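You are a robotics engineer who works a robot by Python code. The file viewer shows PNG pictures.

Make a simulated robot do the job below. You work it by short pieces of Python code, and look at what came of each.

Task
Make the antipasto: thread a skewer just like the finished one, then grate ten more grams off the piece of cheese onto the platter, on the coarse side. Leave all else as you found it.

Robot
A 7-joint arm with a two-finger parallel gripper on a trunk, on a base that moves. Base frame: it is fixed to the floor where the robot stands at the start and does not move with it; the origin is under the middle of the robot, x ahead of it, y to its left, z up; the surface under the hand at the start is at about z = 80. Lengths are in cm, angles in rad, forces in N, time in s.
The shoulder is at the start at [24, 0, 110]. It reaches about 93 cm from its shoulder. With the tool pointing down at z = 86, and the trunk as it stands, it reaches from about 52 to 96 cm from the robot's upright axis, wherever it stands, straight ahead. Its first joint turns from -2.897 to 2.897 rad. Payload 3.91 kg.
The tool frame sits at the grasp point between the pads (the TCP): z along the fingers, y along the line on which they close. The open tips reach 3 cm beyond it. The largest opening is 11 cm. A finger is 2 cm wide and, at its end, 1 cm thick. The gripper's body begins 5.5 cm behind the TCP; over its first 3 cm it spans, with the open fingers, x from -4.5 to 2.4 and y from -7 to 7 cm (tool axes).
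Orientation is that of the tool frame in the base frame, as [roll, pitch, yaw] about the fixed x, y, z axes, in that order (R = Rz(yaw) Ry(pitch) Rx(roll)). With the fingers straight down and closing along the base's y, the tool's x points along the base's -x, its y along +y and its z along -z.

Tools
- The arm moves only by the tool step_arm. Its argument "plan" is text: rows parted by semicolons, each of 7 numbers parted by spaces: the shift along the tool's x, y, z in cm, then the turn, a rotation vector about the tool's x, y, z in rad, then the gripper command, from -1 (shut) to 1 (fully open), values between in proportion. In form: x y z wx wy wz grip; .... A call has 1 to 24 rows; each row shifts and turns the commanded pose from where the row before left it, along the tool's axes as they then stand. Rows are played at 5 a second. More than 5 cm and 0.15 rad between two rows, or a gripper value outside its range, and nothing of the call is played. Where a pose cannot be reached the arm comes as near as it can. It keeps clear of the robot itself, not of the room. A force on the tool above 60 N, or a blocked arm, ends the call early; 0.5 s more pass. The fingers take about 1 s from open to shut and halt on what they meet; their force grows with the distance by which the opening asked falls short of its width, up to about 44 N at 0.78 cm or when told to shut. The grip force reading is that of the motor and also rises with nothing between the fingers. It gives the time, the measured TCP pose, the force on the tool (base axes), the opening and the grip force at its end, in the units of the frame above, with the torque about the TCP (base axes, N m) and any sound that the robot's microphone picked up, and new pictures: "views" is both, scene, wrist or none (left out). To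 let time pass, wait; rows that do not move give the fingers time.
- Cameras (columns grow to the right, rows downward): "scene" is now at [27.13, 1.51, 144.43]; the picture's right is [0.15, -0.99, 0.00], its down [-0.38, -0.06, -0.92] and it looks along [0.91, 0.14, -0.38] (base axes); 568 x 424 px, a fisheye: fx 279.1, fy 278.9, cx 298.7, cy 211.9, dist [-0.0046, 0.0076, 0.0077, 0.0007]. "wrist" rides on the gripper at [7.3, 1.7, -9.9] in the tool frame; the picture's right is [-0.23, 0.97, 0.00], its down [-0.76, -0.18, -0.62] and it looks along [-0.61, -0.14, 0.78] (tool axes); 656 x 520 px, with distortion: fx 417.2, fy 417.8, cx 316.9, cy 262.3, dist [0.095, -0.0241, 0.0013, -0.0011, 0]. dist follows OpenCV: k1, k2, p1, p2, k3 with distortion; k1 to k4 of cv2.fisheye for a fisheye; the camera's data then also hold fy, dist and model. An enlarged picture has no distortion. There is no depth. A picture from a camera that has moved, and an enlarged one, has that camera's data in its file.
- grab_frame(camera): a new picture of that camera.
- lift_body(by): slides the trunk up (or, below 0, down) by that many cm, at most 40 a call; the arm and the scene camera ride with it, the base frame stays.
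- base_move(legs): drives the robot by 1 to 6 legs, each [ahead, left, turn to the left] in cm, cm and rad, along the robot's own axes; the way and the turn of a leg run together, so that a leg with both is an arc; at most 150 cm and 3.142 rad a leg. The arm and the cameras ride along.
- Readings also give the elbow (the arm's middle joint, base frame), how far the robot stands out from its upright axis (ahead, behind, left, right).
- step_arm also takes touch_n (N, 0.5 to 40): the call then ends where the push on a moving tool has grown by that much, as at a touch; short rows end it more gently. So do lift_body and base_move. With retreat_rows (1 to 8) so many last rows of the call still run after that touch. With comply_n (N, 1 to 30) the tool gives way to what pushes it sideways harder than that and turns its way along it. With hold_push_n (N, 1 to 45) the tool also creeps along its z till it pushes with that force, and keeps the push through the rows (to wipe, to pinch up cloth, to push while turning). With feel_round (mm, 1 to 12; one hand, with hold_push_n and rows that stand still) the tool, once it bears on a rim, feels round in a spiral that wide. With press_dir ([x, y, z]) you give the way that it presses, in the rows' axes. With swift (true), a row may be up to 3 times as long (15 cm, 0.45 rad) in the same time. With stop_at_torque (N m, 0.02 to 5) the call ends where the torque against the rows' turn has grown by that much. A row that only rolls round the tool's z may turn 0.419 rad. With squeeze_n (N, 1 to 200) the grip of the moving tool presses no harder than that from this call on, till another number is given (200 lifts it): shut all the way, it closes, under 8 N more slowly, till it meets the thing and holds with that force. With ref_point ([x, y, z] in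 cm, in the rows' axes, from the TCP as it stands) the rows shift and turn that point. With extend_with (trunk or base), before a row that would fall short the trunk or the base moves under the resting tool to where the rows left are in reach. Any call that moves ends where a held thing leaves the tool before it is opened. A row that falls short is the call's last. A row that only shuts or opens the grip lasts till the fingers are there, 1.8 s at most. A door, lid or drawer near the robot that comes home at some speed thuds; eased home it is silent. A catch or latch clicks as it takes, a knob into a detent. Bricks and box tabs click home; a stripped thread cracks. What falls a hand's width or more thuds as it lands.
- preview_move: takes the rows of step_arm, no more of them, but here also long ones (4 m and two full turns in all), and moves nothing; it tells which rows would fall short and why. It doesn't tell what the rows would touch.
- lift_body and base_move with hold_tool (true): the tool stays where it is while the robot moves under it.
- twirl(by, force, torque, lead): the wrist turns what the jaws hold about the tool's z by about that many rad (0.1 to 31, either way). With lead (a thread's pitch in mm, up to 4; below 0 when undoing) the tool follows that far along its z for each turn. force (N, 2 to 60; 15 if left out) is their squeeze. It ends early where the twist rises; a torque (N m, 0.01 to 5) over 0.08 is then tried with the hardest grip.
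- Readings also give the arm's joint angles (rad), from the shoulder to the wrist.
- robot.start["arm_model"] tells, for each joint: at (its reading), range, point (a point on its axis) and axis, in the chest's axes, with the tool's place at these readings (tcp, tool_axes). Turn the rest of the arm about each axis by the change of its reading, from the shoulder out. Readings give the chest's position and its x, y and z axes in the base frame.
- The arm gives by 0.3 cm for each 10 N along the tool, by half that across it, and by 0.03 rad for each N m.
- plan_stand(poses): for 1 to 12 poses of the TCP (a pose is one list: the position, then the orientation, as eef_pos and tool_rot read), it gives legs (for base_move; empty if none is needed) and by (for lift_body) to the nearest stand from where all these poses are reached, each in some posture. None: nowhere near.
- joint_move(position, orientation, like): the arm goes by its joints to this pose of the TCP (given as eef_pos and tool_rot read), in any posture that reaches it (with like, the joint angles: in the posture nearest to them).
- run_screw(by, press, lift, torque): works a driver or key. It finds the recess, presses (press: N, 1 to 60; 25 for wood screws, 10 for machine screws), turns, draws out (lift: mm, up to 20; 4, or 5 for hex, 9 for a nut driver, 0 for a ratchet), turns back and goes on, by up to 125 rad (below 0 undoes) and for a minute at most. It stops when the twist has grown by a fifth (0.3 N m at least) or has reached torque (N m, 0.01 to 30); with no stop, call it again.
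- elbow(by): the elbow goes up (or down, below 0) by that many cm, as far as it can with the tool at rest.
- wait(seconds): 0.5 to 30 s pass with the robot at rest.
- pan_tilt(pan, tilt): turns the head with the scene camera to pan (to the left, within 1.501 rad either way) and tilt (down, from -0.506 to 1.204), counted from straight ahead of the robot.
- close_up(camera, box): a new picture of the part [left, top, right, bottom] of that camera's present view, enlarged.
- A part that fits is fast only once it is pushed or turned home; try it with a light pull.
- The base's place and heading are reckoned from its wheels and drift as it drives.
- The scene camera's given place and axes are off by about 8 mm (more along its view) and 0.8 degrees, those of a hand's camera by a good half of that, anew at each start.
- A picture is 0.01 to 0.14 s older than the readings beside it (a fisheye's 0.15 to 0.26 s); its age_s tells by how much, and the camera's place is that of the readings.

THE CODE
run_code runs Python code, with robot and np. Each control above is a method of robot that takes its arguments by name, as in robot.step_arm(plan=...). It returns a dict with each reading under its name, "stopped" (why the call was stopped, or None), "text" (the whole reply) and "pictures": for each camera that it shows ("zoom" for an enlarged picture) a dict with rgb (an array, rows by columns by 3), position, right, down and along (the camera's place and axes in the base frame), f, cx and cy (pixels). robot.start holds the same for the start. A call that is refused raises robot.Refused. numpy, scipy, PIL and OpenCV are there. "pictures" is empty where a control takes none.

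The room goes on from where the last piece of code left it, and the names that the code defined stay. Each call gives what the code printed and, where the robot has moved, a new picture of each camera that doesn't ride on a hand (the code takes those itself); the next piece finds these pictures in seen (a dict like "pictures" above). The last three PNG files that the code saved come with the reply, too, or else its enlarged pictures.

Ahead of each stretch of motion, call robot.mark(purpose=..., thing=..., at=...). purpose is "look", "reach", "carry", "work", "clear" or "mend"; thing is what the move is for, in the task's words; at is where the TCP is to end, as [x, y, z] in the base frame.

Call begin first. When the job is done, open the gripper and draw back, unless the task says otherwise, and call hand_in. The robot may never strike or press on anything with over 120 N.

Request:
begin()

```text
The code runs in /workdir/runs/start0.
t: 0.0
eef_pos: [60.36, 20.21, 105.59]
tool_rot: [3.141, 0.0, 3.141]
contact_force: [0.8, 0.0, -0.4]
torque: [0.0, 0.01, -0.02]
finger_gap: 11.01
finger_force: 0.0
joint angles: [-1.477, 1.6, 1.152, 2.007, 1.356, 1.936, 2.566]
elbow: [30.57, 35.71, 112.57]
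trunk travel left (down, up): [-61.5, 6.8]
robot x, y, heading: [0.03, 0.03, 0.0]
stands out: [65.5, 34.0, 42.0, 34.0]
chest position: [13.95, -0.02, 109.98]
chest axes: [[1.0, 0.0, 0.0], [0.0, 1.0, 0.0], [0.0, 0.0, 1.0]]
head pan, tilt: [0.148, 0.393]
at 0 s; pictures: scene
```

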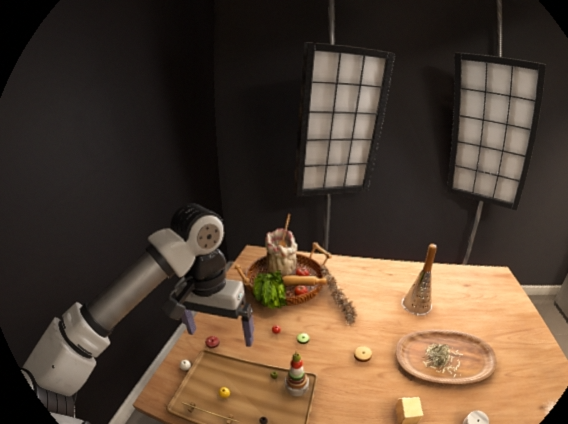

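```python
print(robot.start.keys())
for k,v in robot.start.items():
    if k not in('pictures',): print(k, v)
for c,p in robot.start['pictures'].items():
    print(c,{k:(v if k!='rgb' else v.shape) for k,v in p.items()})
print([m for m in dir(robot) if not m.startswith('_')])
```

```text
dict_keys(['stopped', 'text', 't', 'eef_pos', 'tool_rot', 'contact_force', 'torque', 'finger_gap', 'finger_force', 'joint angles', 'elbow', 'trunk travel left (down, up)', 'robot x, y, heading', 'stands out', 'chest position', 'chest axes', 'head pan, tilt', 'pictures', 'arm_model'])
stopped None
text t: 0.0
eef_pos: [60.36, 20.21, 105.59]
tool_rot: [3.141, 0.0, 3.141]
contact_force: [0.8, 0.0, -0.4]
torque: [0.0, 0.01, -0.02]
finger_gap: 11.01
finger_force: 0.0
joint angles: [-1.477, 1.6, 1.152, 2.007, 1.356, 1.936, 2.566]
elbow: [30.57, 35.71, 112.57]
trunk travel left (down, up): [-61.5, 6.8]
robot x, y, heading: [0.03, 0.03, 0.0]
stands out: [65.5, 34.0, 42.0, 34.0]
chest position: [13.95, -0.02, 109.98]
chest axes: [[1.0, 0.0, 0.0], [0.0, 1.0, 0.0], [0.0, 0.0, 1.0]]
head pan, tilt: [0.148, 0.393]
t 0.0
eef_pos [60.36, 20.21, 105.59]
tool_rot [3.141, 0.0, 3.141]
contact_force [0.8, 0.0, -0.4]
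torque [0.0, 0.01, -0.02]
finger_gap 11.01
finger_force 0.0
joint angles [-1.477, 1.6, 1.152, 2.007, 1.356, 1.936, 2.566]
elbow [30.57, 35.71, 112.57]
trunk travel left (down, up) [-61.5, 6.8]
robot x, y, heading [0.03, 0.03, 0.0]
stands out [65.5, 34.0, 42.0, 34.0]
chest position [13.95, -0.02, 109.98]
chest axes [[1.0, 0.0, 0.0], [0.0, 1.0, 0.0], [0.0, 0.0, 1.0]]
head pan, tilt [0.148, 0.393]
arm_model {'at': [-1.47655, 1.60029, 1.15157, 2.00678, 1.35647, 1.93522, 2.56546], 'range': [[-2.86234, 2.86234], [-1.15192, 2.16421], [-2.56563, 2.56563], [0.03491, 2.56563], [-2.86234, 2.86234], [-2.00713, 2.00713], [-3.00197, 3.00197]], 'point': [[10.0, 0.0, 10.0], [10.0, 0.0, 0.0], [11.02, 10.75, 0.32], [16.59, 35.48, 2.5], [27.27, 32.65, 7.3], [46.45, 20.19, 16.03], [46.45, 20.19, 9.03]], 'axis': [[0.0, 0.0, -1.0], [0.9956, -0.0941, 0.0], [0.0941, 0.9951, 0.0295], [0.4078, -0.0115, -0.913], [0.7835, -0.5091, 0.3563], [0.5448, 0.8385, 0.0], [0.0, 0.0, -1.0]], 'slides': [False, False, False, False, False, False, False], 'tcp': [46.45, 20.19, -4.47], 'tool_axes': [[-1.0, 0.0, 0.0], [0.0, 1.0, 0.0], [0.0, 0.0, -1.0]]}
scene {'position': array([ 27.13,   1.51, 144.43]), 'right': array([ 0.1474, -0.9891,  0.    ]), 'down': array([-0.3784, -0.0564, -0.9239]), 'along': array([ 0.9138,  0.1362, -0.3826]), 'f': 279.1, 'cx': 298.7, 'cy': 211.9, 'fy': 278.9, 'dist': array([-0.0046,  0.0076,  0.0077,  0.0007]), 'model': 'fisheye', 'age_s': 0.198, 'rgb': (424, 568, 3)}
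wrist {'position': array([ 53.28,  21.93, 115.47]), 'right': array([ 2.270e-01,  9.738e-01, -5.000e-04]), 'down': array([ 0.7618, -0.1773,  0.6231]), 'along': array([ 0.6068, -0.1418, -0.7822]), 'f': 417.2, 'cx': 316.9, 'cy': 262.3, 'fy': 417.8, 'dist': array([ 0.095 , -0.0241,  0.0013, -0.0011,  0.    ]), 'model': 'radial', 'age_s': 0.046, 'rgb': (520, 656, 3)}
['Refused', 'start']
at 0 s; pictures: none, as the robot has not moved
```

```python
from PIL import Image
import cv2
def save(p,name,scale=1):
    im=Image.fromarray(p['rgb'] if isinstance(p,dict) else p)
    if scale!=1: im=im.resize((int(im.width*scale),int(im.height*scale)),Image.LANCZOS)
    im.save(name)
W0=robot.start['pictures']['wrist']; S0=robot.start['pictures']['scene']
save(W0,'w0.png',2)
r=robot.close_up(camera='scene',box=[160,304,340,424]); z1=r['pictures']['zoom']; print(r['text']); print({k:(v if k!='rgb' else v.shape) for k,v in z1.items()})
save(z1,'z1.png')
r=robot.close_up(camera='scene',box=[340,230,568,424]); z2=r['pictures']['zoom']
save(z2,'z2.png')
```

```text
2.31 times; it has an f, cx and cy of its own
{'position': array([ 27.13,   1.51, 144.43]), 'right': array([ 0.1474, -0.9891,  0.    ]), 'down': array([-0.3784, -0.0564, -0.9239]), 'along': array([ 0.9138,  0.1362, -0.3826]), 'f': 644.8, 'cx': 447.4, 'cy': -170.0, 'age_s': 0.198, 'rgb': (568, 568, 3)}
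at 0 s; pictures: w0.png, z1.png, z2.png
```

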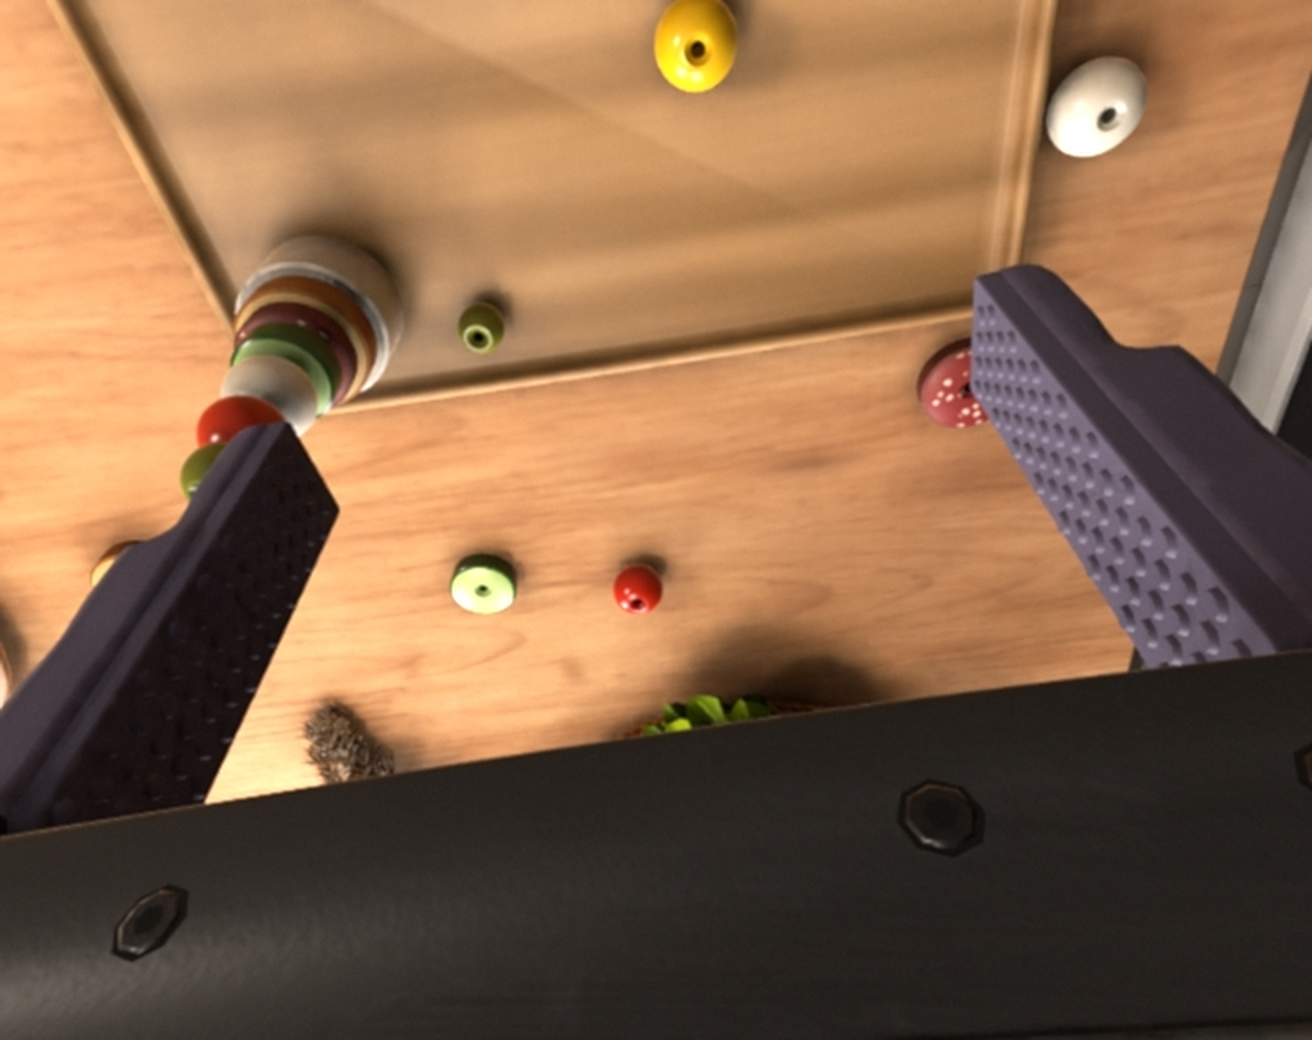

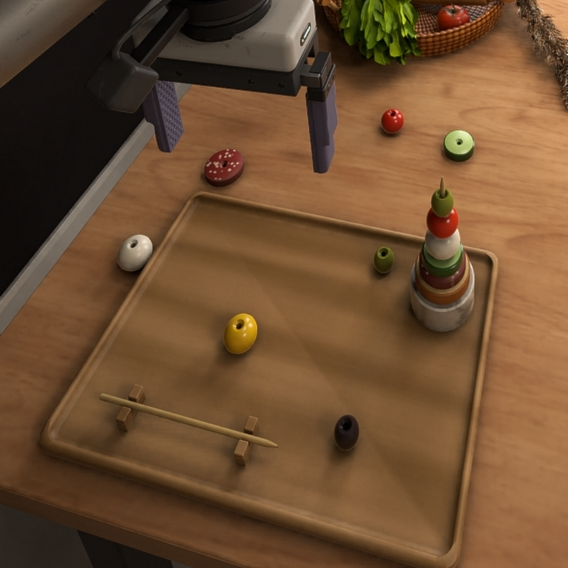

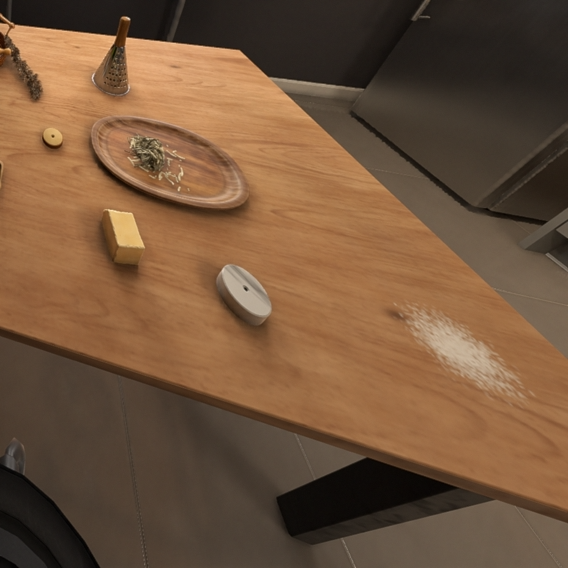

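```python
def zoom(cam,box,name=None,scale=1.5):
    r=robot.close_up(camera=cam,box=[int(round(b)) for b in box]); z=r['pictures']['zoom']
    if name: save(z,name,scale)
    print(r['text'],z['f'],z['cx'],z['cy'])
    return z
za=zoom('scene',[272,348,322,398],'a.png')
zb=zoom('scene',[380,240,460,320],'b.png')
zc=zoom('scene',[390,320,500,424],'c.png')
```

```text
7.59 times; it has an f, cx and cy of its own 2118.9 299.0 -1116.6
5.19 times; it has an f, cx and cy of its own 1447.5 -435.7 -128.0
2.55 times; it has an f, cx and cy of its own 712.9 -255.9 -302.0
at 0 s; pictures: a.png, b.png, c.png
```

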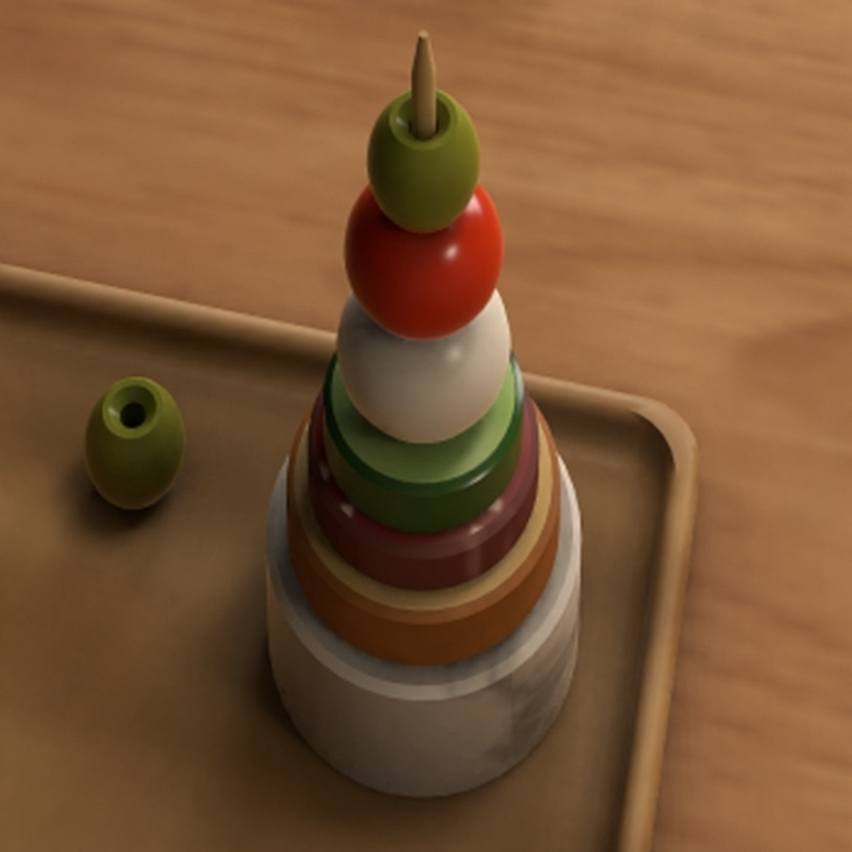

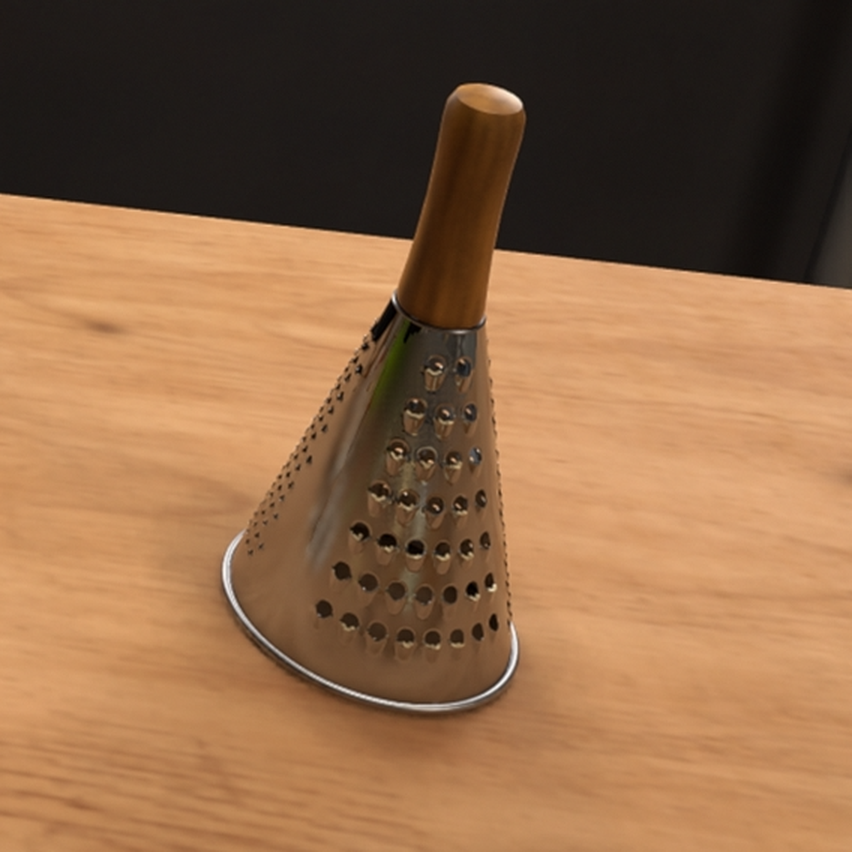

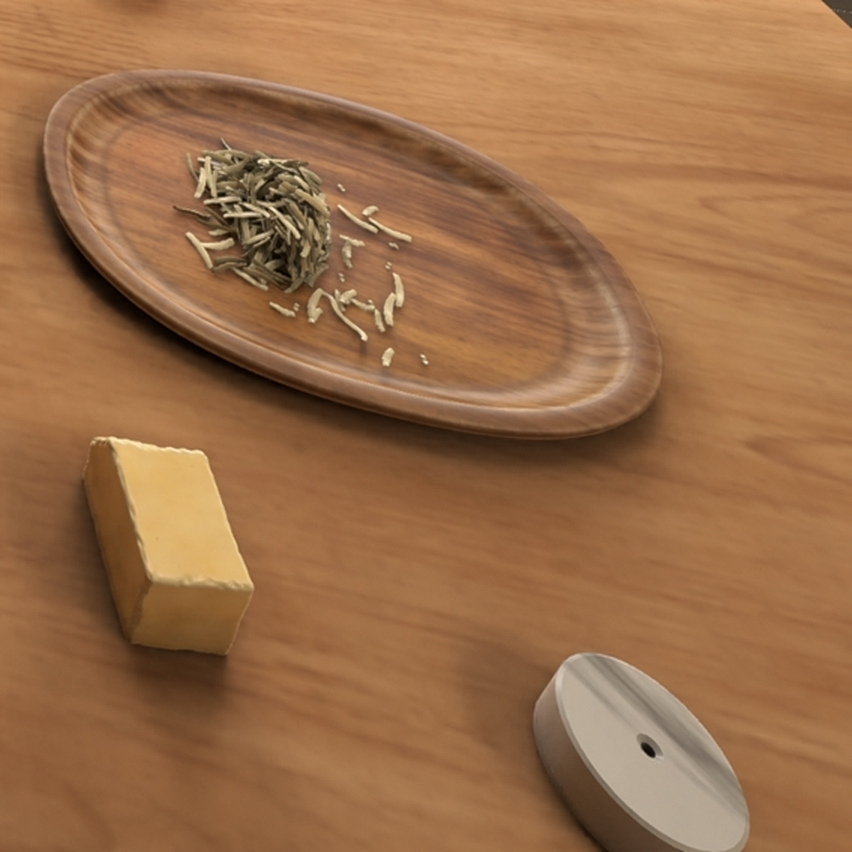

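```python
from scipy.spatial.transform import Rotation as Rot
from scipy.optimize import least_squares
np.set_printoptions(precision=3,suppress=True,linewidth=160)
def Kmat(p): return np.array([[p['f'],0,p['cx']],[0,p.get('fy',p['f']),p['cy']],[0,0,1.]])
def Rcam(p):
    M=np.array([p['right'],p['down'],p['along']],float).T
    U,_,Vt=np.linalg.svd(M); return U@Vt
def ray_c(p,u,v):
    pts=np.array([[[u,v]]],float); m=p.get('model')
    if m=='fisheye': x,y=cv2.fisheye.undistortPoints(pts,Kmat(p),np.array(p['dist'],float))[0,0]
    elif m=='radial': x,y=cv2.undistortPoints(pts,Kmat(p),np.array(p['dist'],float))[0,0]
    else: x,y=(u-p['cx'])/p['f'],(v-p['cy'])/p.get('fy',p['f'])
    d=np.array([x,y,1.]); return d/np.linalg.norm(d)
def ray(p,u,v): return np.array(p['position'],float),Rcam(p)@ray_c(p,u,v)
def onz(p,u,v,z):
    o,d=ray(p,u,v); return o+d*(z-o[2])/d[2]
def proj(p,P):
    P=np.atleast_2d(np.array(P,float)); Q=(P-np.array(p['position']))@Rcam(p); m=p.get('model')
    if m=='fisheye': uv=cv2.fisheye.projectPoints(Q[None],np.zeros(3),np.zeros(3),Kmat(p),np.array(p['dist'],float))[0][0]
    elif m=='radial': uv=cv2.projectPoints(Q,np.zeros(3),np.zeros(3),Kmat(p),np.array(p['dist'],float))[0][:,0]
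    else: uv=np.c_[p['f']*Q[:,0]/Q[:,2]+p['cx'],p.get('fy',p['f'])*Q[:,1]/Q[:,2]+p['cy']]
    return uv if len(uv)>1 else uv[0]
def tri(rays):
    A=np.zeros((3,3));b=np.zeros(3)
    for o,d in rays:
        M=np.eye(3)-np.outer(d,d);A+=M;b+=M@o
    P=np.linalg.solve(A,b)
    return P,[float(np.linalg.norm(np.cross(P-o,d))) for o,d in rays]
feat={'yellow':((240,325),(697,49)),'mozz':((134,243),(1108,117)),'olive':((384,253),(479,338)),'tomato':((393,114),(637,603)),'cuc':((459,141),(483,590)),'salami':((224,163),(968,389))}
for k,(a,b) in feat.items():
    print(k,tri([ray(z1,*a),ray(W0,b[0]/2,b[1]/2)]))
for k,(p,u,v,z) in {'holder':(zc,649/1.5,746/1.5,82),'cheese':(zc,170/1.5,510/1.5,83.5),'platter':(zc,350/1.5,250/1.5,81),'grater':(zb,372/1.5,607/1.5,80),'bread':(z2,52,136,81.3),'sk_blunt':(z1,101,397,82.5),'sk_tip':(z1,279,446,82.5),'model':(z1,442,305,80.5)}.items():
    print(k,onz(p,u,v,z))
zs=zoom('scene',[180,385,245,424],'a.png')
zw1=zoom('wrist',[70,100,270,300],'b.png')
```

```text
yellow (array([58.087, 23.015, 86.444]), [0.48976142970463243, 0.4897614297046331])
mozz (array([63.042, 35.357, 86.507]), [0.7015339677870236, 0.7015339677870536])
olive (array([65.72 , 13.042, 86.138]), [0.1826633232075766, 0.18266332320759118])
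tomato (array([80.638, 15.735, 86.619]), [0.21184020385244565, 0.21184020385244354])
cuc (array([79.626,  8.062, 84.88 ]), [0.20720018701531245, 0.2072001870153213])
salami (array([69.377, 29.733, 90.351]), [0.24830958077676688, 0.24830958077675017])
holder [ 54.94  -37.323  82.   ]
cheese [ 59.706 -19.903  83.5  ]
platter [ 76.222 -35.629  81.   ]
grater [102.403 -29.852  80.   ]
bread [78.696 -8.927 81.3  ]
sk_blunt [53.138 33.534 82.5  ]
sk_tip [52.279 18.183 82.5  ]
model [65.241  7.699 80.5  ]
5.80 times; it has an f, cx and cy of its own 1619.2 932.2 -1137.7
2.64 times; it has an f, cx and cy of its own 1100.2 704.4 421.8
at 0 s; pictures: a.png, b.png
```

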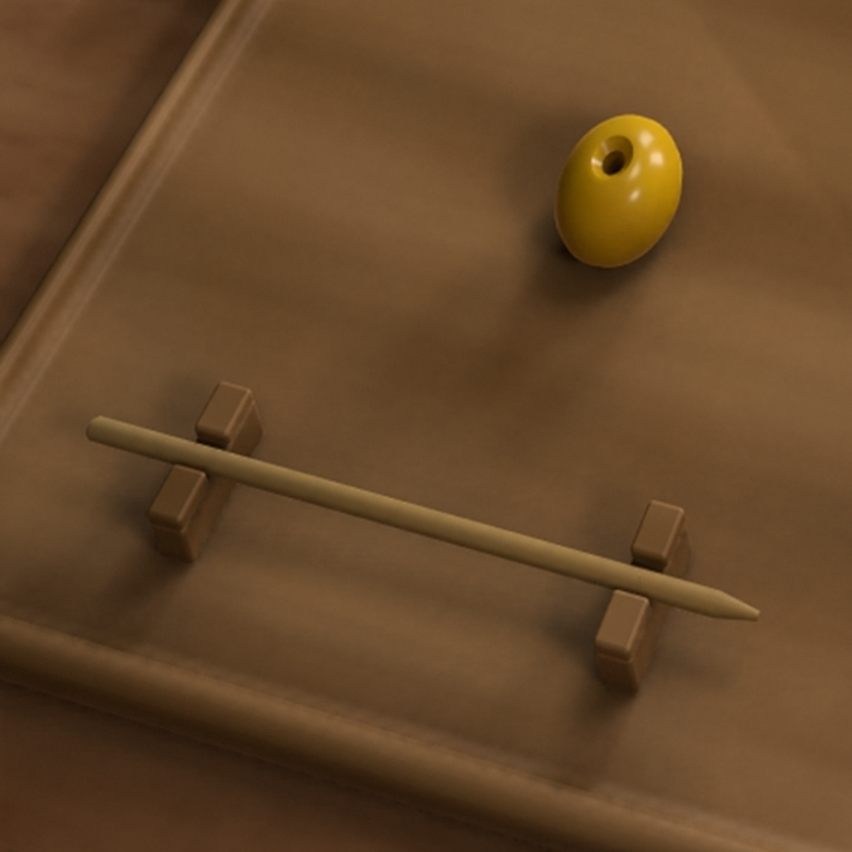

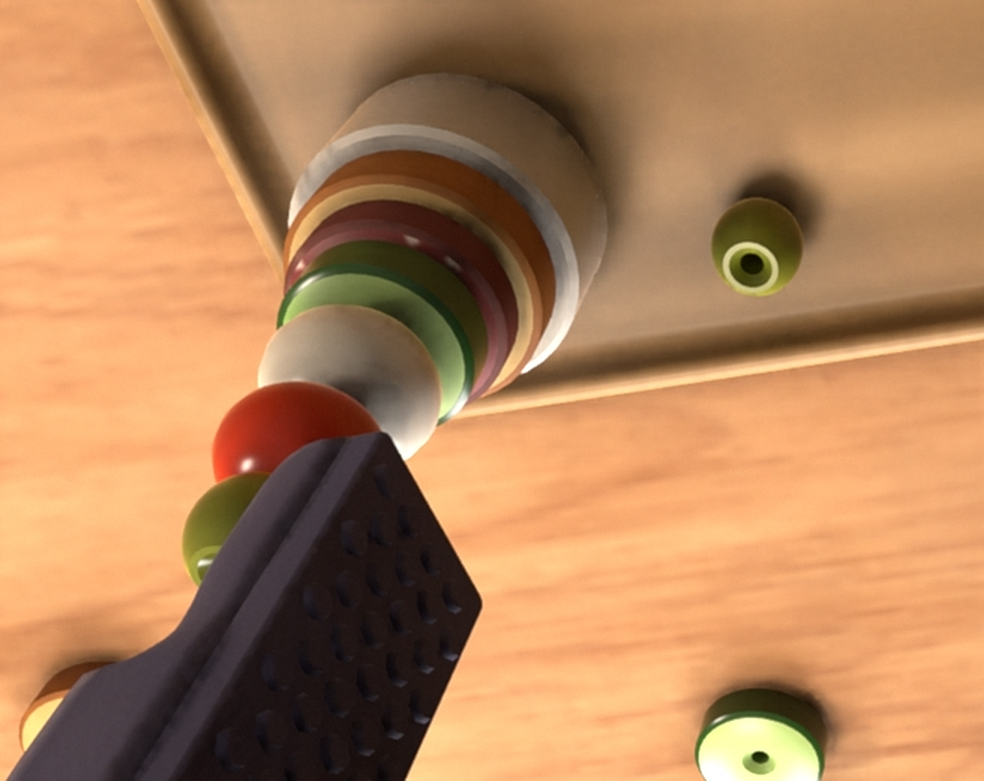

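```python
zg0=zoom('scene',[170,280,270,360])
robot.mark(purpose='look',thing='table with skewer, pieces, grater, cheese and platter',at=[60.4,20.2,105.6])
r=robot.pan_tilt(pan=-0.1,tilt=0.85); print(r['text'])
S1=r['pictures']['scene']; print({k:(v if k!='rgb' else v.shape) for k,v in S1.items()})
save(S1,'a.png',2)
last=r
```

```text
4.52 times; it has an f, cx and cy of its own 1261.8 700.7 -277.5
t: 1.3
eef_pos: [60.36, 20.21, 105.59]
tool_rot: [3.141, 0.0, 3.141]
contact_force: [-0.2, -0.1, -0.8]
torque: [0.01, -0.02, -0.01]
finger_gap: 11.01
finger_force: 0.1
joint angles: [-1.477, 1.6, 1.152, 2.007, 1.356, 1.936, 2.566]
elbow: [30.57, 35.71, 112.57]
trunk travel left (down, up): [-61.5, 6.8]
robot x, y, heading: [0.03, 0.03, 0.0]
stands out: [65.5, 34.0, 42.0, 34.0]
chest position: [13.95, -0.02, 109.98]
chest axes: [[1.0, 0.0, 0.0], [0.0, 1.0, 0.0], [0.0, 0.0, 1.0]]
head pan, tilt: [-0.099, 0.848]
{'position': array([ 25.47,  -0.86, 140.07]), 'right': array([-0.1  , -0.995,  0.   ]), 'down': array([-0.747,  0.075, -0.661]), 'along': array([ 0.657, -0.066, -0.75 ]), 'f': 279.1, 'cx': 298.7, 'cy': 211.9, 'fy': 278.9, 'dist': array([-0.005,  0.008,  0.008,  0.001]), 'model': 'fisheye', 'age_s': 0.204, 'rgb': (424, 568, 3)}
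at 1 s; pictures: scene, a.png
```

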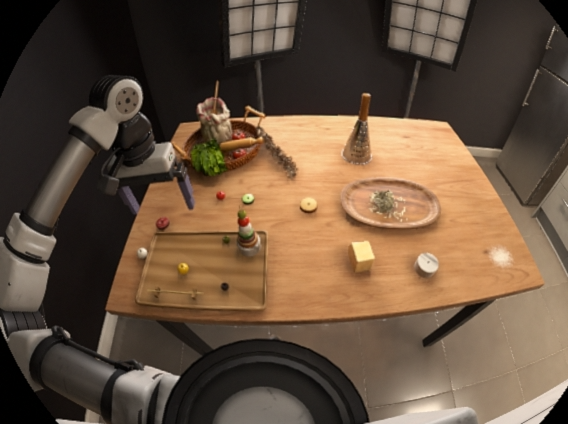

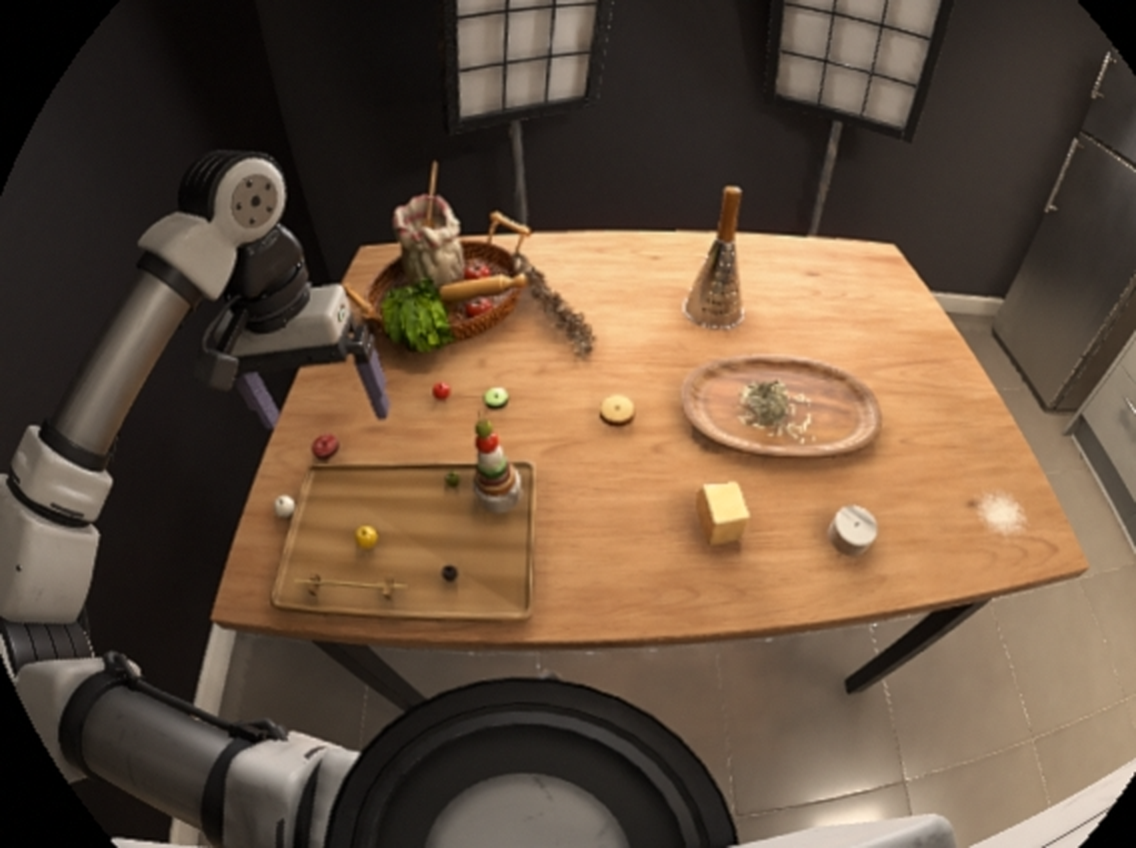

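```python
CAL={'scene':np.zeros(6),'wrist':np.zeros(6)}
def cpose(v,cal=None):
    c=(cal or CAL)[v['cam']]
    return v['pos']+v['Rn']@c[:3], v['Rn']@Rot.from_rotvec(c[3:6]).as_matrix()@v['Rv']
def vray(v,u,w,cal=None):
    o,R=cpose(v,cal); d=R@np.array([(u-v['c'])/v['f'],(w-v['c'])/v['f'],1]); return o,d/np.linalg.norm(d)
def vproj(v,P,cal=None):
    o,R=cpose(v,cal); Q=(np.array(P,float)-o)@R
    return v['f']*Q[...,:2]/Q[...,2:3]+v['c']
def vonz(v,u,w,z,cal=None):
    o,d=vray(v,u,w,cal); return o+d*(z-o[2])/d[2]
def grab(cam): return robot.grab_frame(camera=cam)['pictures'][cam]
def look(cam,P,size,N=800,full=None,up=(0,0,1)):
    """straightened close-up, size cm wide, round the point P"""
    full=full or grab(cam); P=np.array(P,float)
    v={'cam':cam,'pos':np.array(full['position'],float),'Rn':Rcam(full),'Rv':np.eye(3)}
    o,R=cpose(v); a=P-o; dist=np.linalg.norm(a); a/=dist
    rt=np.cross(a,np.array(up,float)) if up is not None else np.cross(R[:,1],a)
    rt/=np.linalg.norm(rt); dn=np.cross(a,rt)
    v['Rv']=R.T@np.array([rt,dn,a]).T; v['f']=N*dist/size; v['c']=(N-1)/2
    h=size/2/dist
    ds=np.array([[h*np.cos(t),h*np.sin(t),1] for t in np.linspace(0,2*np.pi,24)])@(v['Rn']@v['Rv']).T
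    uv=proj(full,v['pos']+30*ds); H,W=full['rgb'].shape[:2]
    box=[max(0,uv[:,0].min()),max(0,uv[:,1].min()),min(W,uv[:,0].max()),min(H,uv[:,1].max())]
    z=robot.close_up(camera=cam,box=[int(round(b)) for b in box])['pictures']['zoom']
    Kv=np.array([[v['f'],0,v['c']],[0,v['f'],v['c']],[0,0,1]])
    Hm=Kmat(z)@v['Rv']@np.linalg.inv(Kv)
    v['rgb']=cv2.warpPerspective(z['rgb'],Hm,(N,N),flags=cv2.INTER_CUBIC|cv2.WARP_INVERSE_MAP)
    v['raw']=z; v['tcp']=np.array(last['eef_pos']); v['Rt']=Rot.from_euler('xyz',last['tool_rot']).as_matrix()
    return v
def show(v,name=None,pts=(),lines=(),gain=1.0,ticks=True):
    im=np.ascontiguousarray(np.clip(255*(v['rgb']/255.)**(1/gain),0,255).astype(np.uint8)); N=im.shape[0]
    if ticks:
        for t in range(0,N,100):
            cv2.line(im,(t,0),(t,8),(255,255,0),1);cv2.line(im,(0,t),(8,t),(255,255,0),1)
            cv2.putText(im,str(t),(t+2,20),0,0.4,(255,255,0));cv2.putText(im,str(t),(10,t+4),0,0.4,(255,255,0))
    for P in pts:
        u,w=vproj(v,P); cv2.drawMarker(im,(int(round(u)),int(round(w))),(0,255,255),cv2.MARKER_CROSS,12,1)
    for L in lines:
        uv=vproj(v,np.array(L,float)); cv2.polylines(im,[np.round(uv*16).astype(np.int32)],False,(0,255,255),1,cv2.LINE_AA,4)
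    if name: Image.fromarray(im).save(name)
    return im
def circ(c,r,n=60,R=np.eye(3)):
    t=np.linspace(0,2*np.pi,n); return np.array(c)+np.c_[r*np.cos(t),r*np.sin(t),0*t]@R.T
def tile(ims,name,cols=2):
    while len(ims)%cols: ims=ims+[np.zeros_like(ims[0])]
    Image.fromarray(np.vstack([np.hstack(ims[i:i+cols]) for i in range(0,len(ims),cols)])).save(name)
V={}
V['s_holder']=look('scene',onz(S1,427,264,82),12,full=S1); show(V['s_holder'],'a.png')
V['s_grip']=look('scene',[59,20.2,111],26,full=S1)
T=np.array(last['eef_pos']);Rt=V['s_grip']['Rt']
fl=[[T+Rt@np.array(q) for q in [(-1,s*5.5,-3),(-1,s*5.5,3),(1,s*5.5,3),(1,s*5.5,-3)]] for s in(-1,1)]
show(V['s_grip'],'b.png',lines=fl,pts=[T+Rt@np.array([7.3,1.7,-9.9])],gain=1.5)
V['s_sk']=look('scene',onz(S1,176,293,82),20,full=S1); show(V['s_sk'],'c.png',gain=1.3)
print(onz(S1,427,264,82),onz(S1,176,293,82))
```

```text
[ 55.314 -36.952  82.   ] [53.594 25.753 82.   ]
at 1 s; pictures: a.png, b.png, c.png
```

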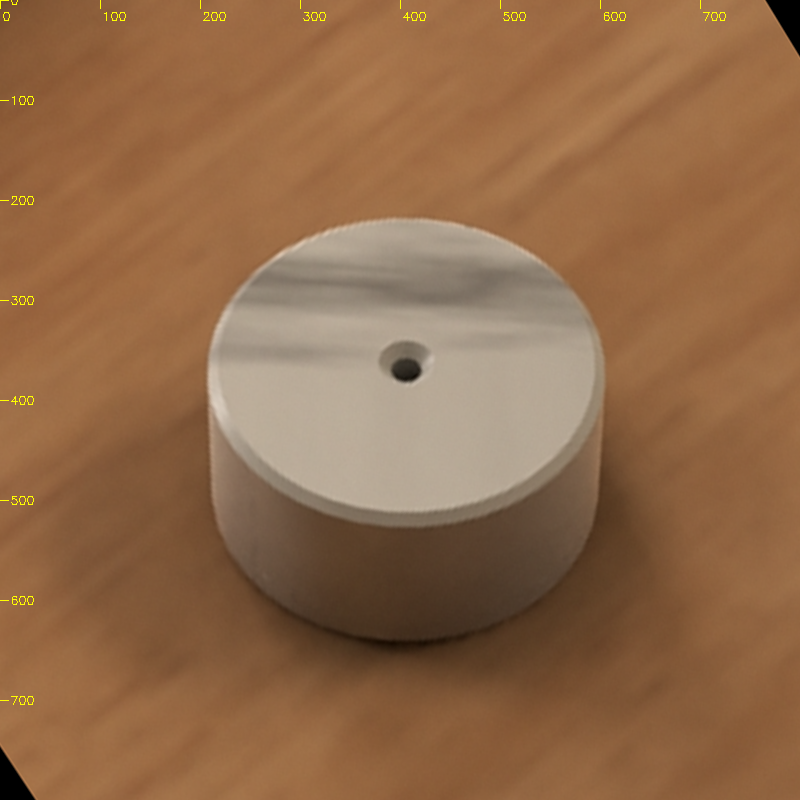

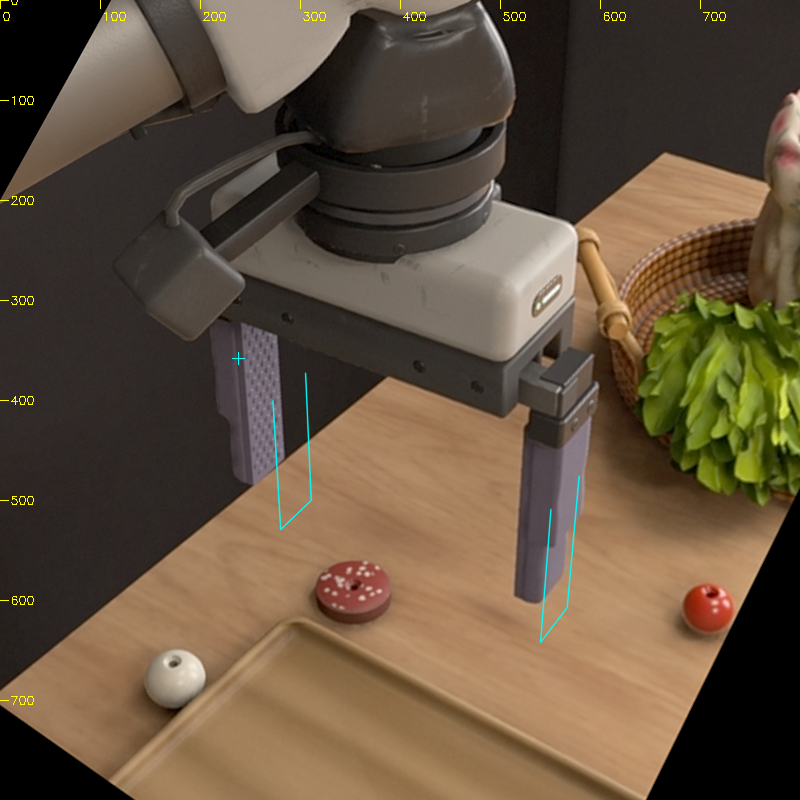

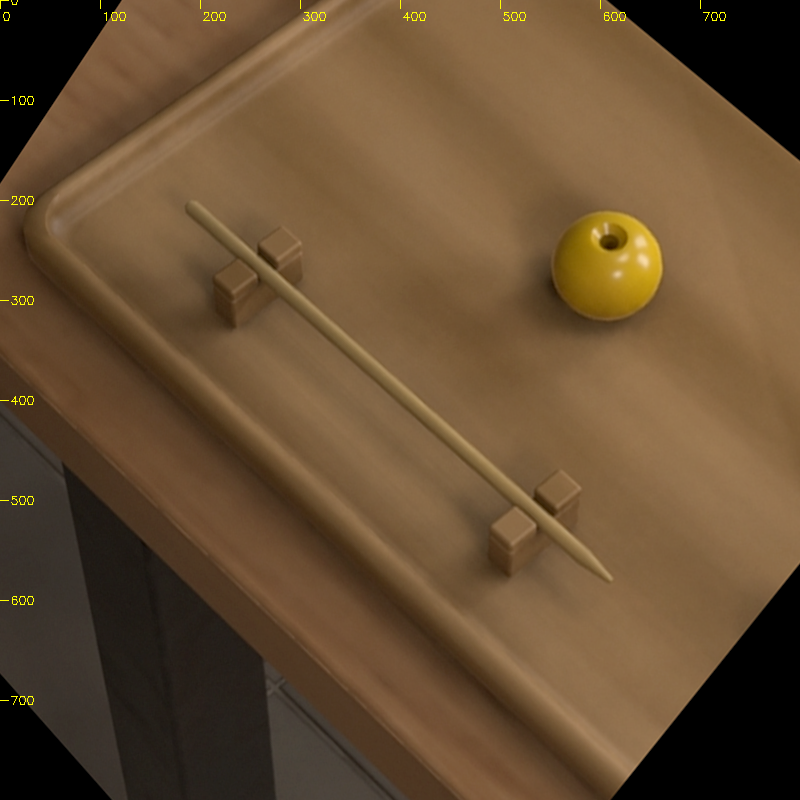

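```python
W1=grab('wrist')
ims=[]
for s in(-1,1):
    v=V['w0_f%d'%s]=look('wrist',T+Rt@np.array([0,s*5.5,2.5]),4,N=600,full=W1,up=None); ims.append(show(v,lines=fl,gain=1.6))
for s in(-1,1):
    v=V['s0_f%d'%s]=look('scene',T+Rt@np.array([0,s*5.5+1,1]),6,N=600,full=S1); ims.append(show(v,gain=1.6))
tile(ims,'a.png')
ims=[]
wp={'yellow':(697,49),'mozz':(1104,110),'olive':(479,332),'tomato':(637,596),'cuc':(483,586)}
for k,b in wp.items():
    v=V['w0_'+k]=look('wrist',onz(W1,b[0]/2,b[1]/2,82),5,N=400,full=W1); ims.append(show(v))
tile(ims,'b.png',3)
ims=[]
sp={'yellow':(366,537),'mozz':(284,506),'olive':(452,479),'tomato':(441,391),'cuc':(496,397),'salami':(324,446),'bread':(617,409),'black':(449,573)}
for k,b in sp.items():
    v=V['s0_'+k]=look('scene',onz(S1,b[0]/2,b[1]/2,82),6.5,N=400,full=S1); ims.append(show(v,gain=1.3))
tile(ims,'c.png',3)
```

```text
at 1 s; pictures: a.png, b.png, c.png
```

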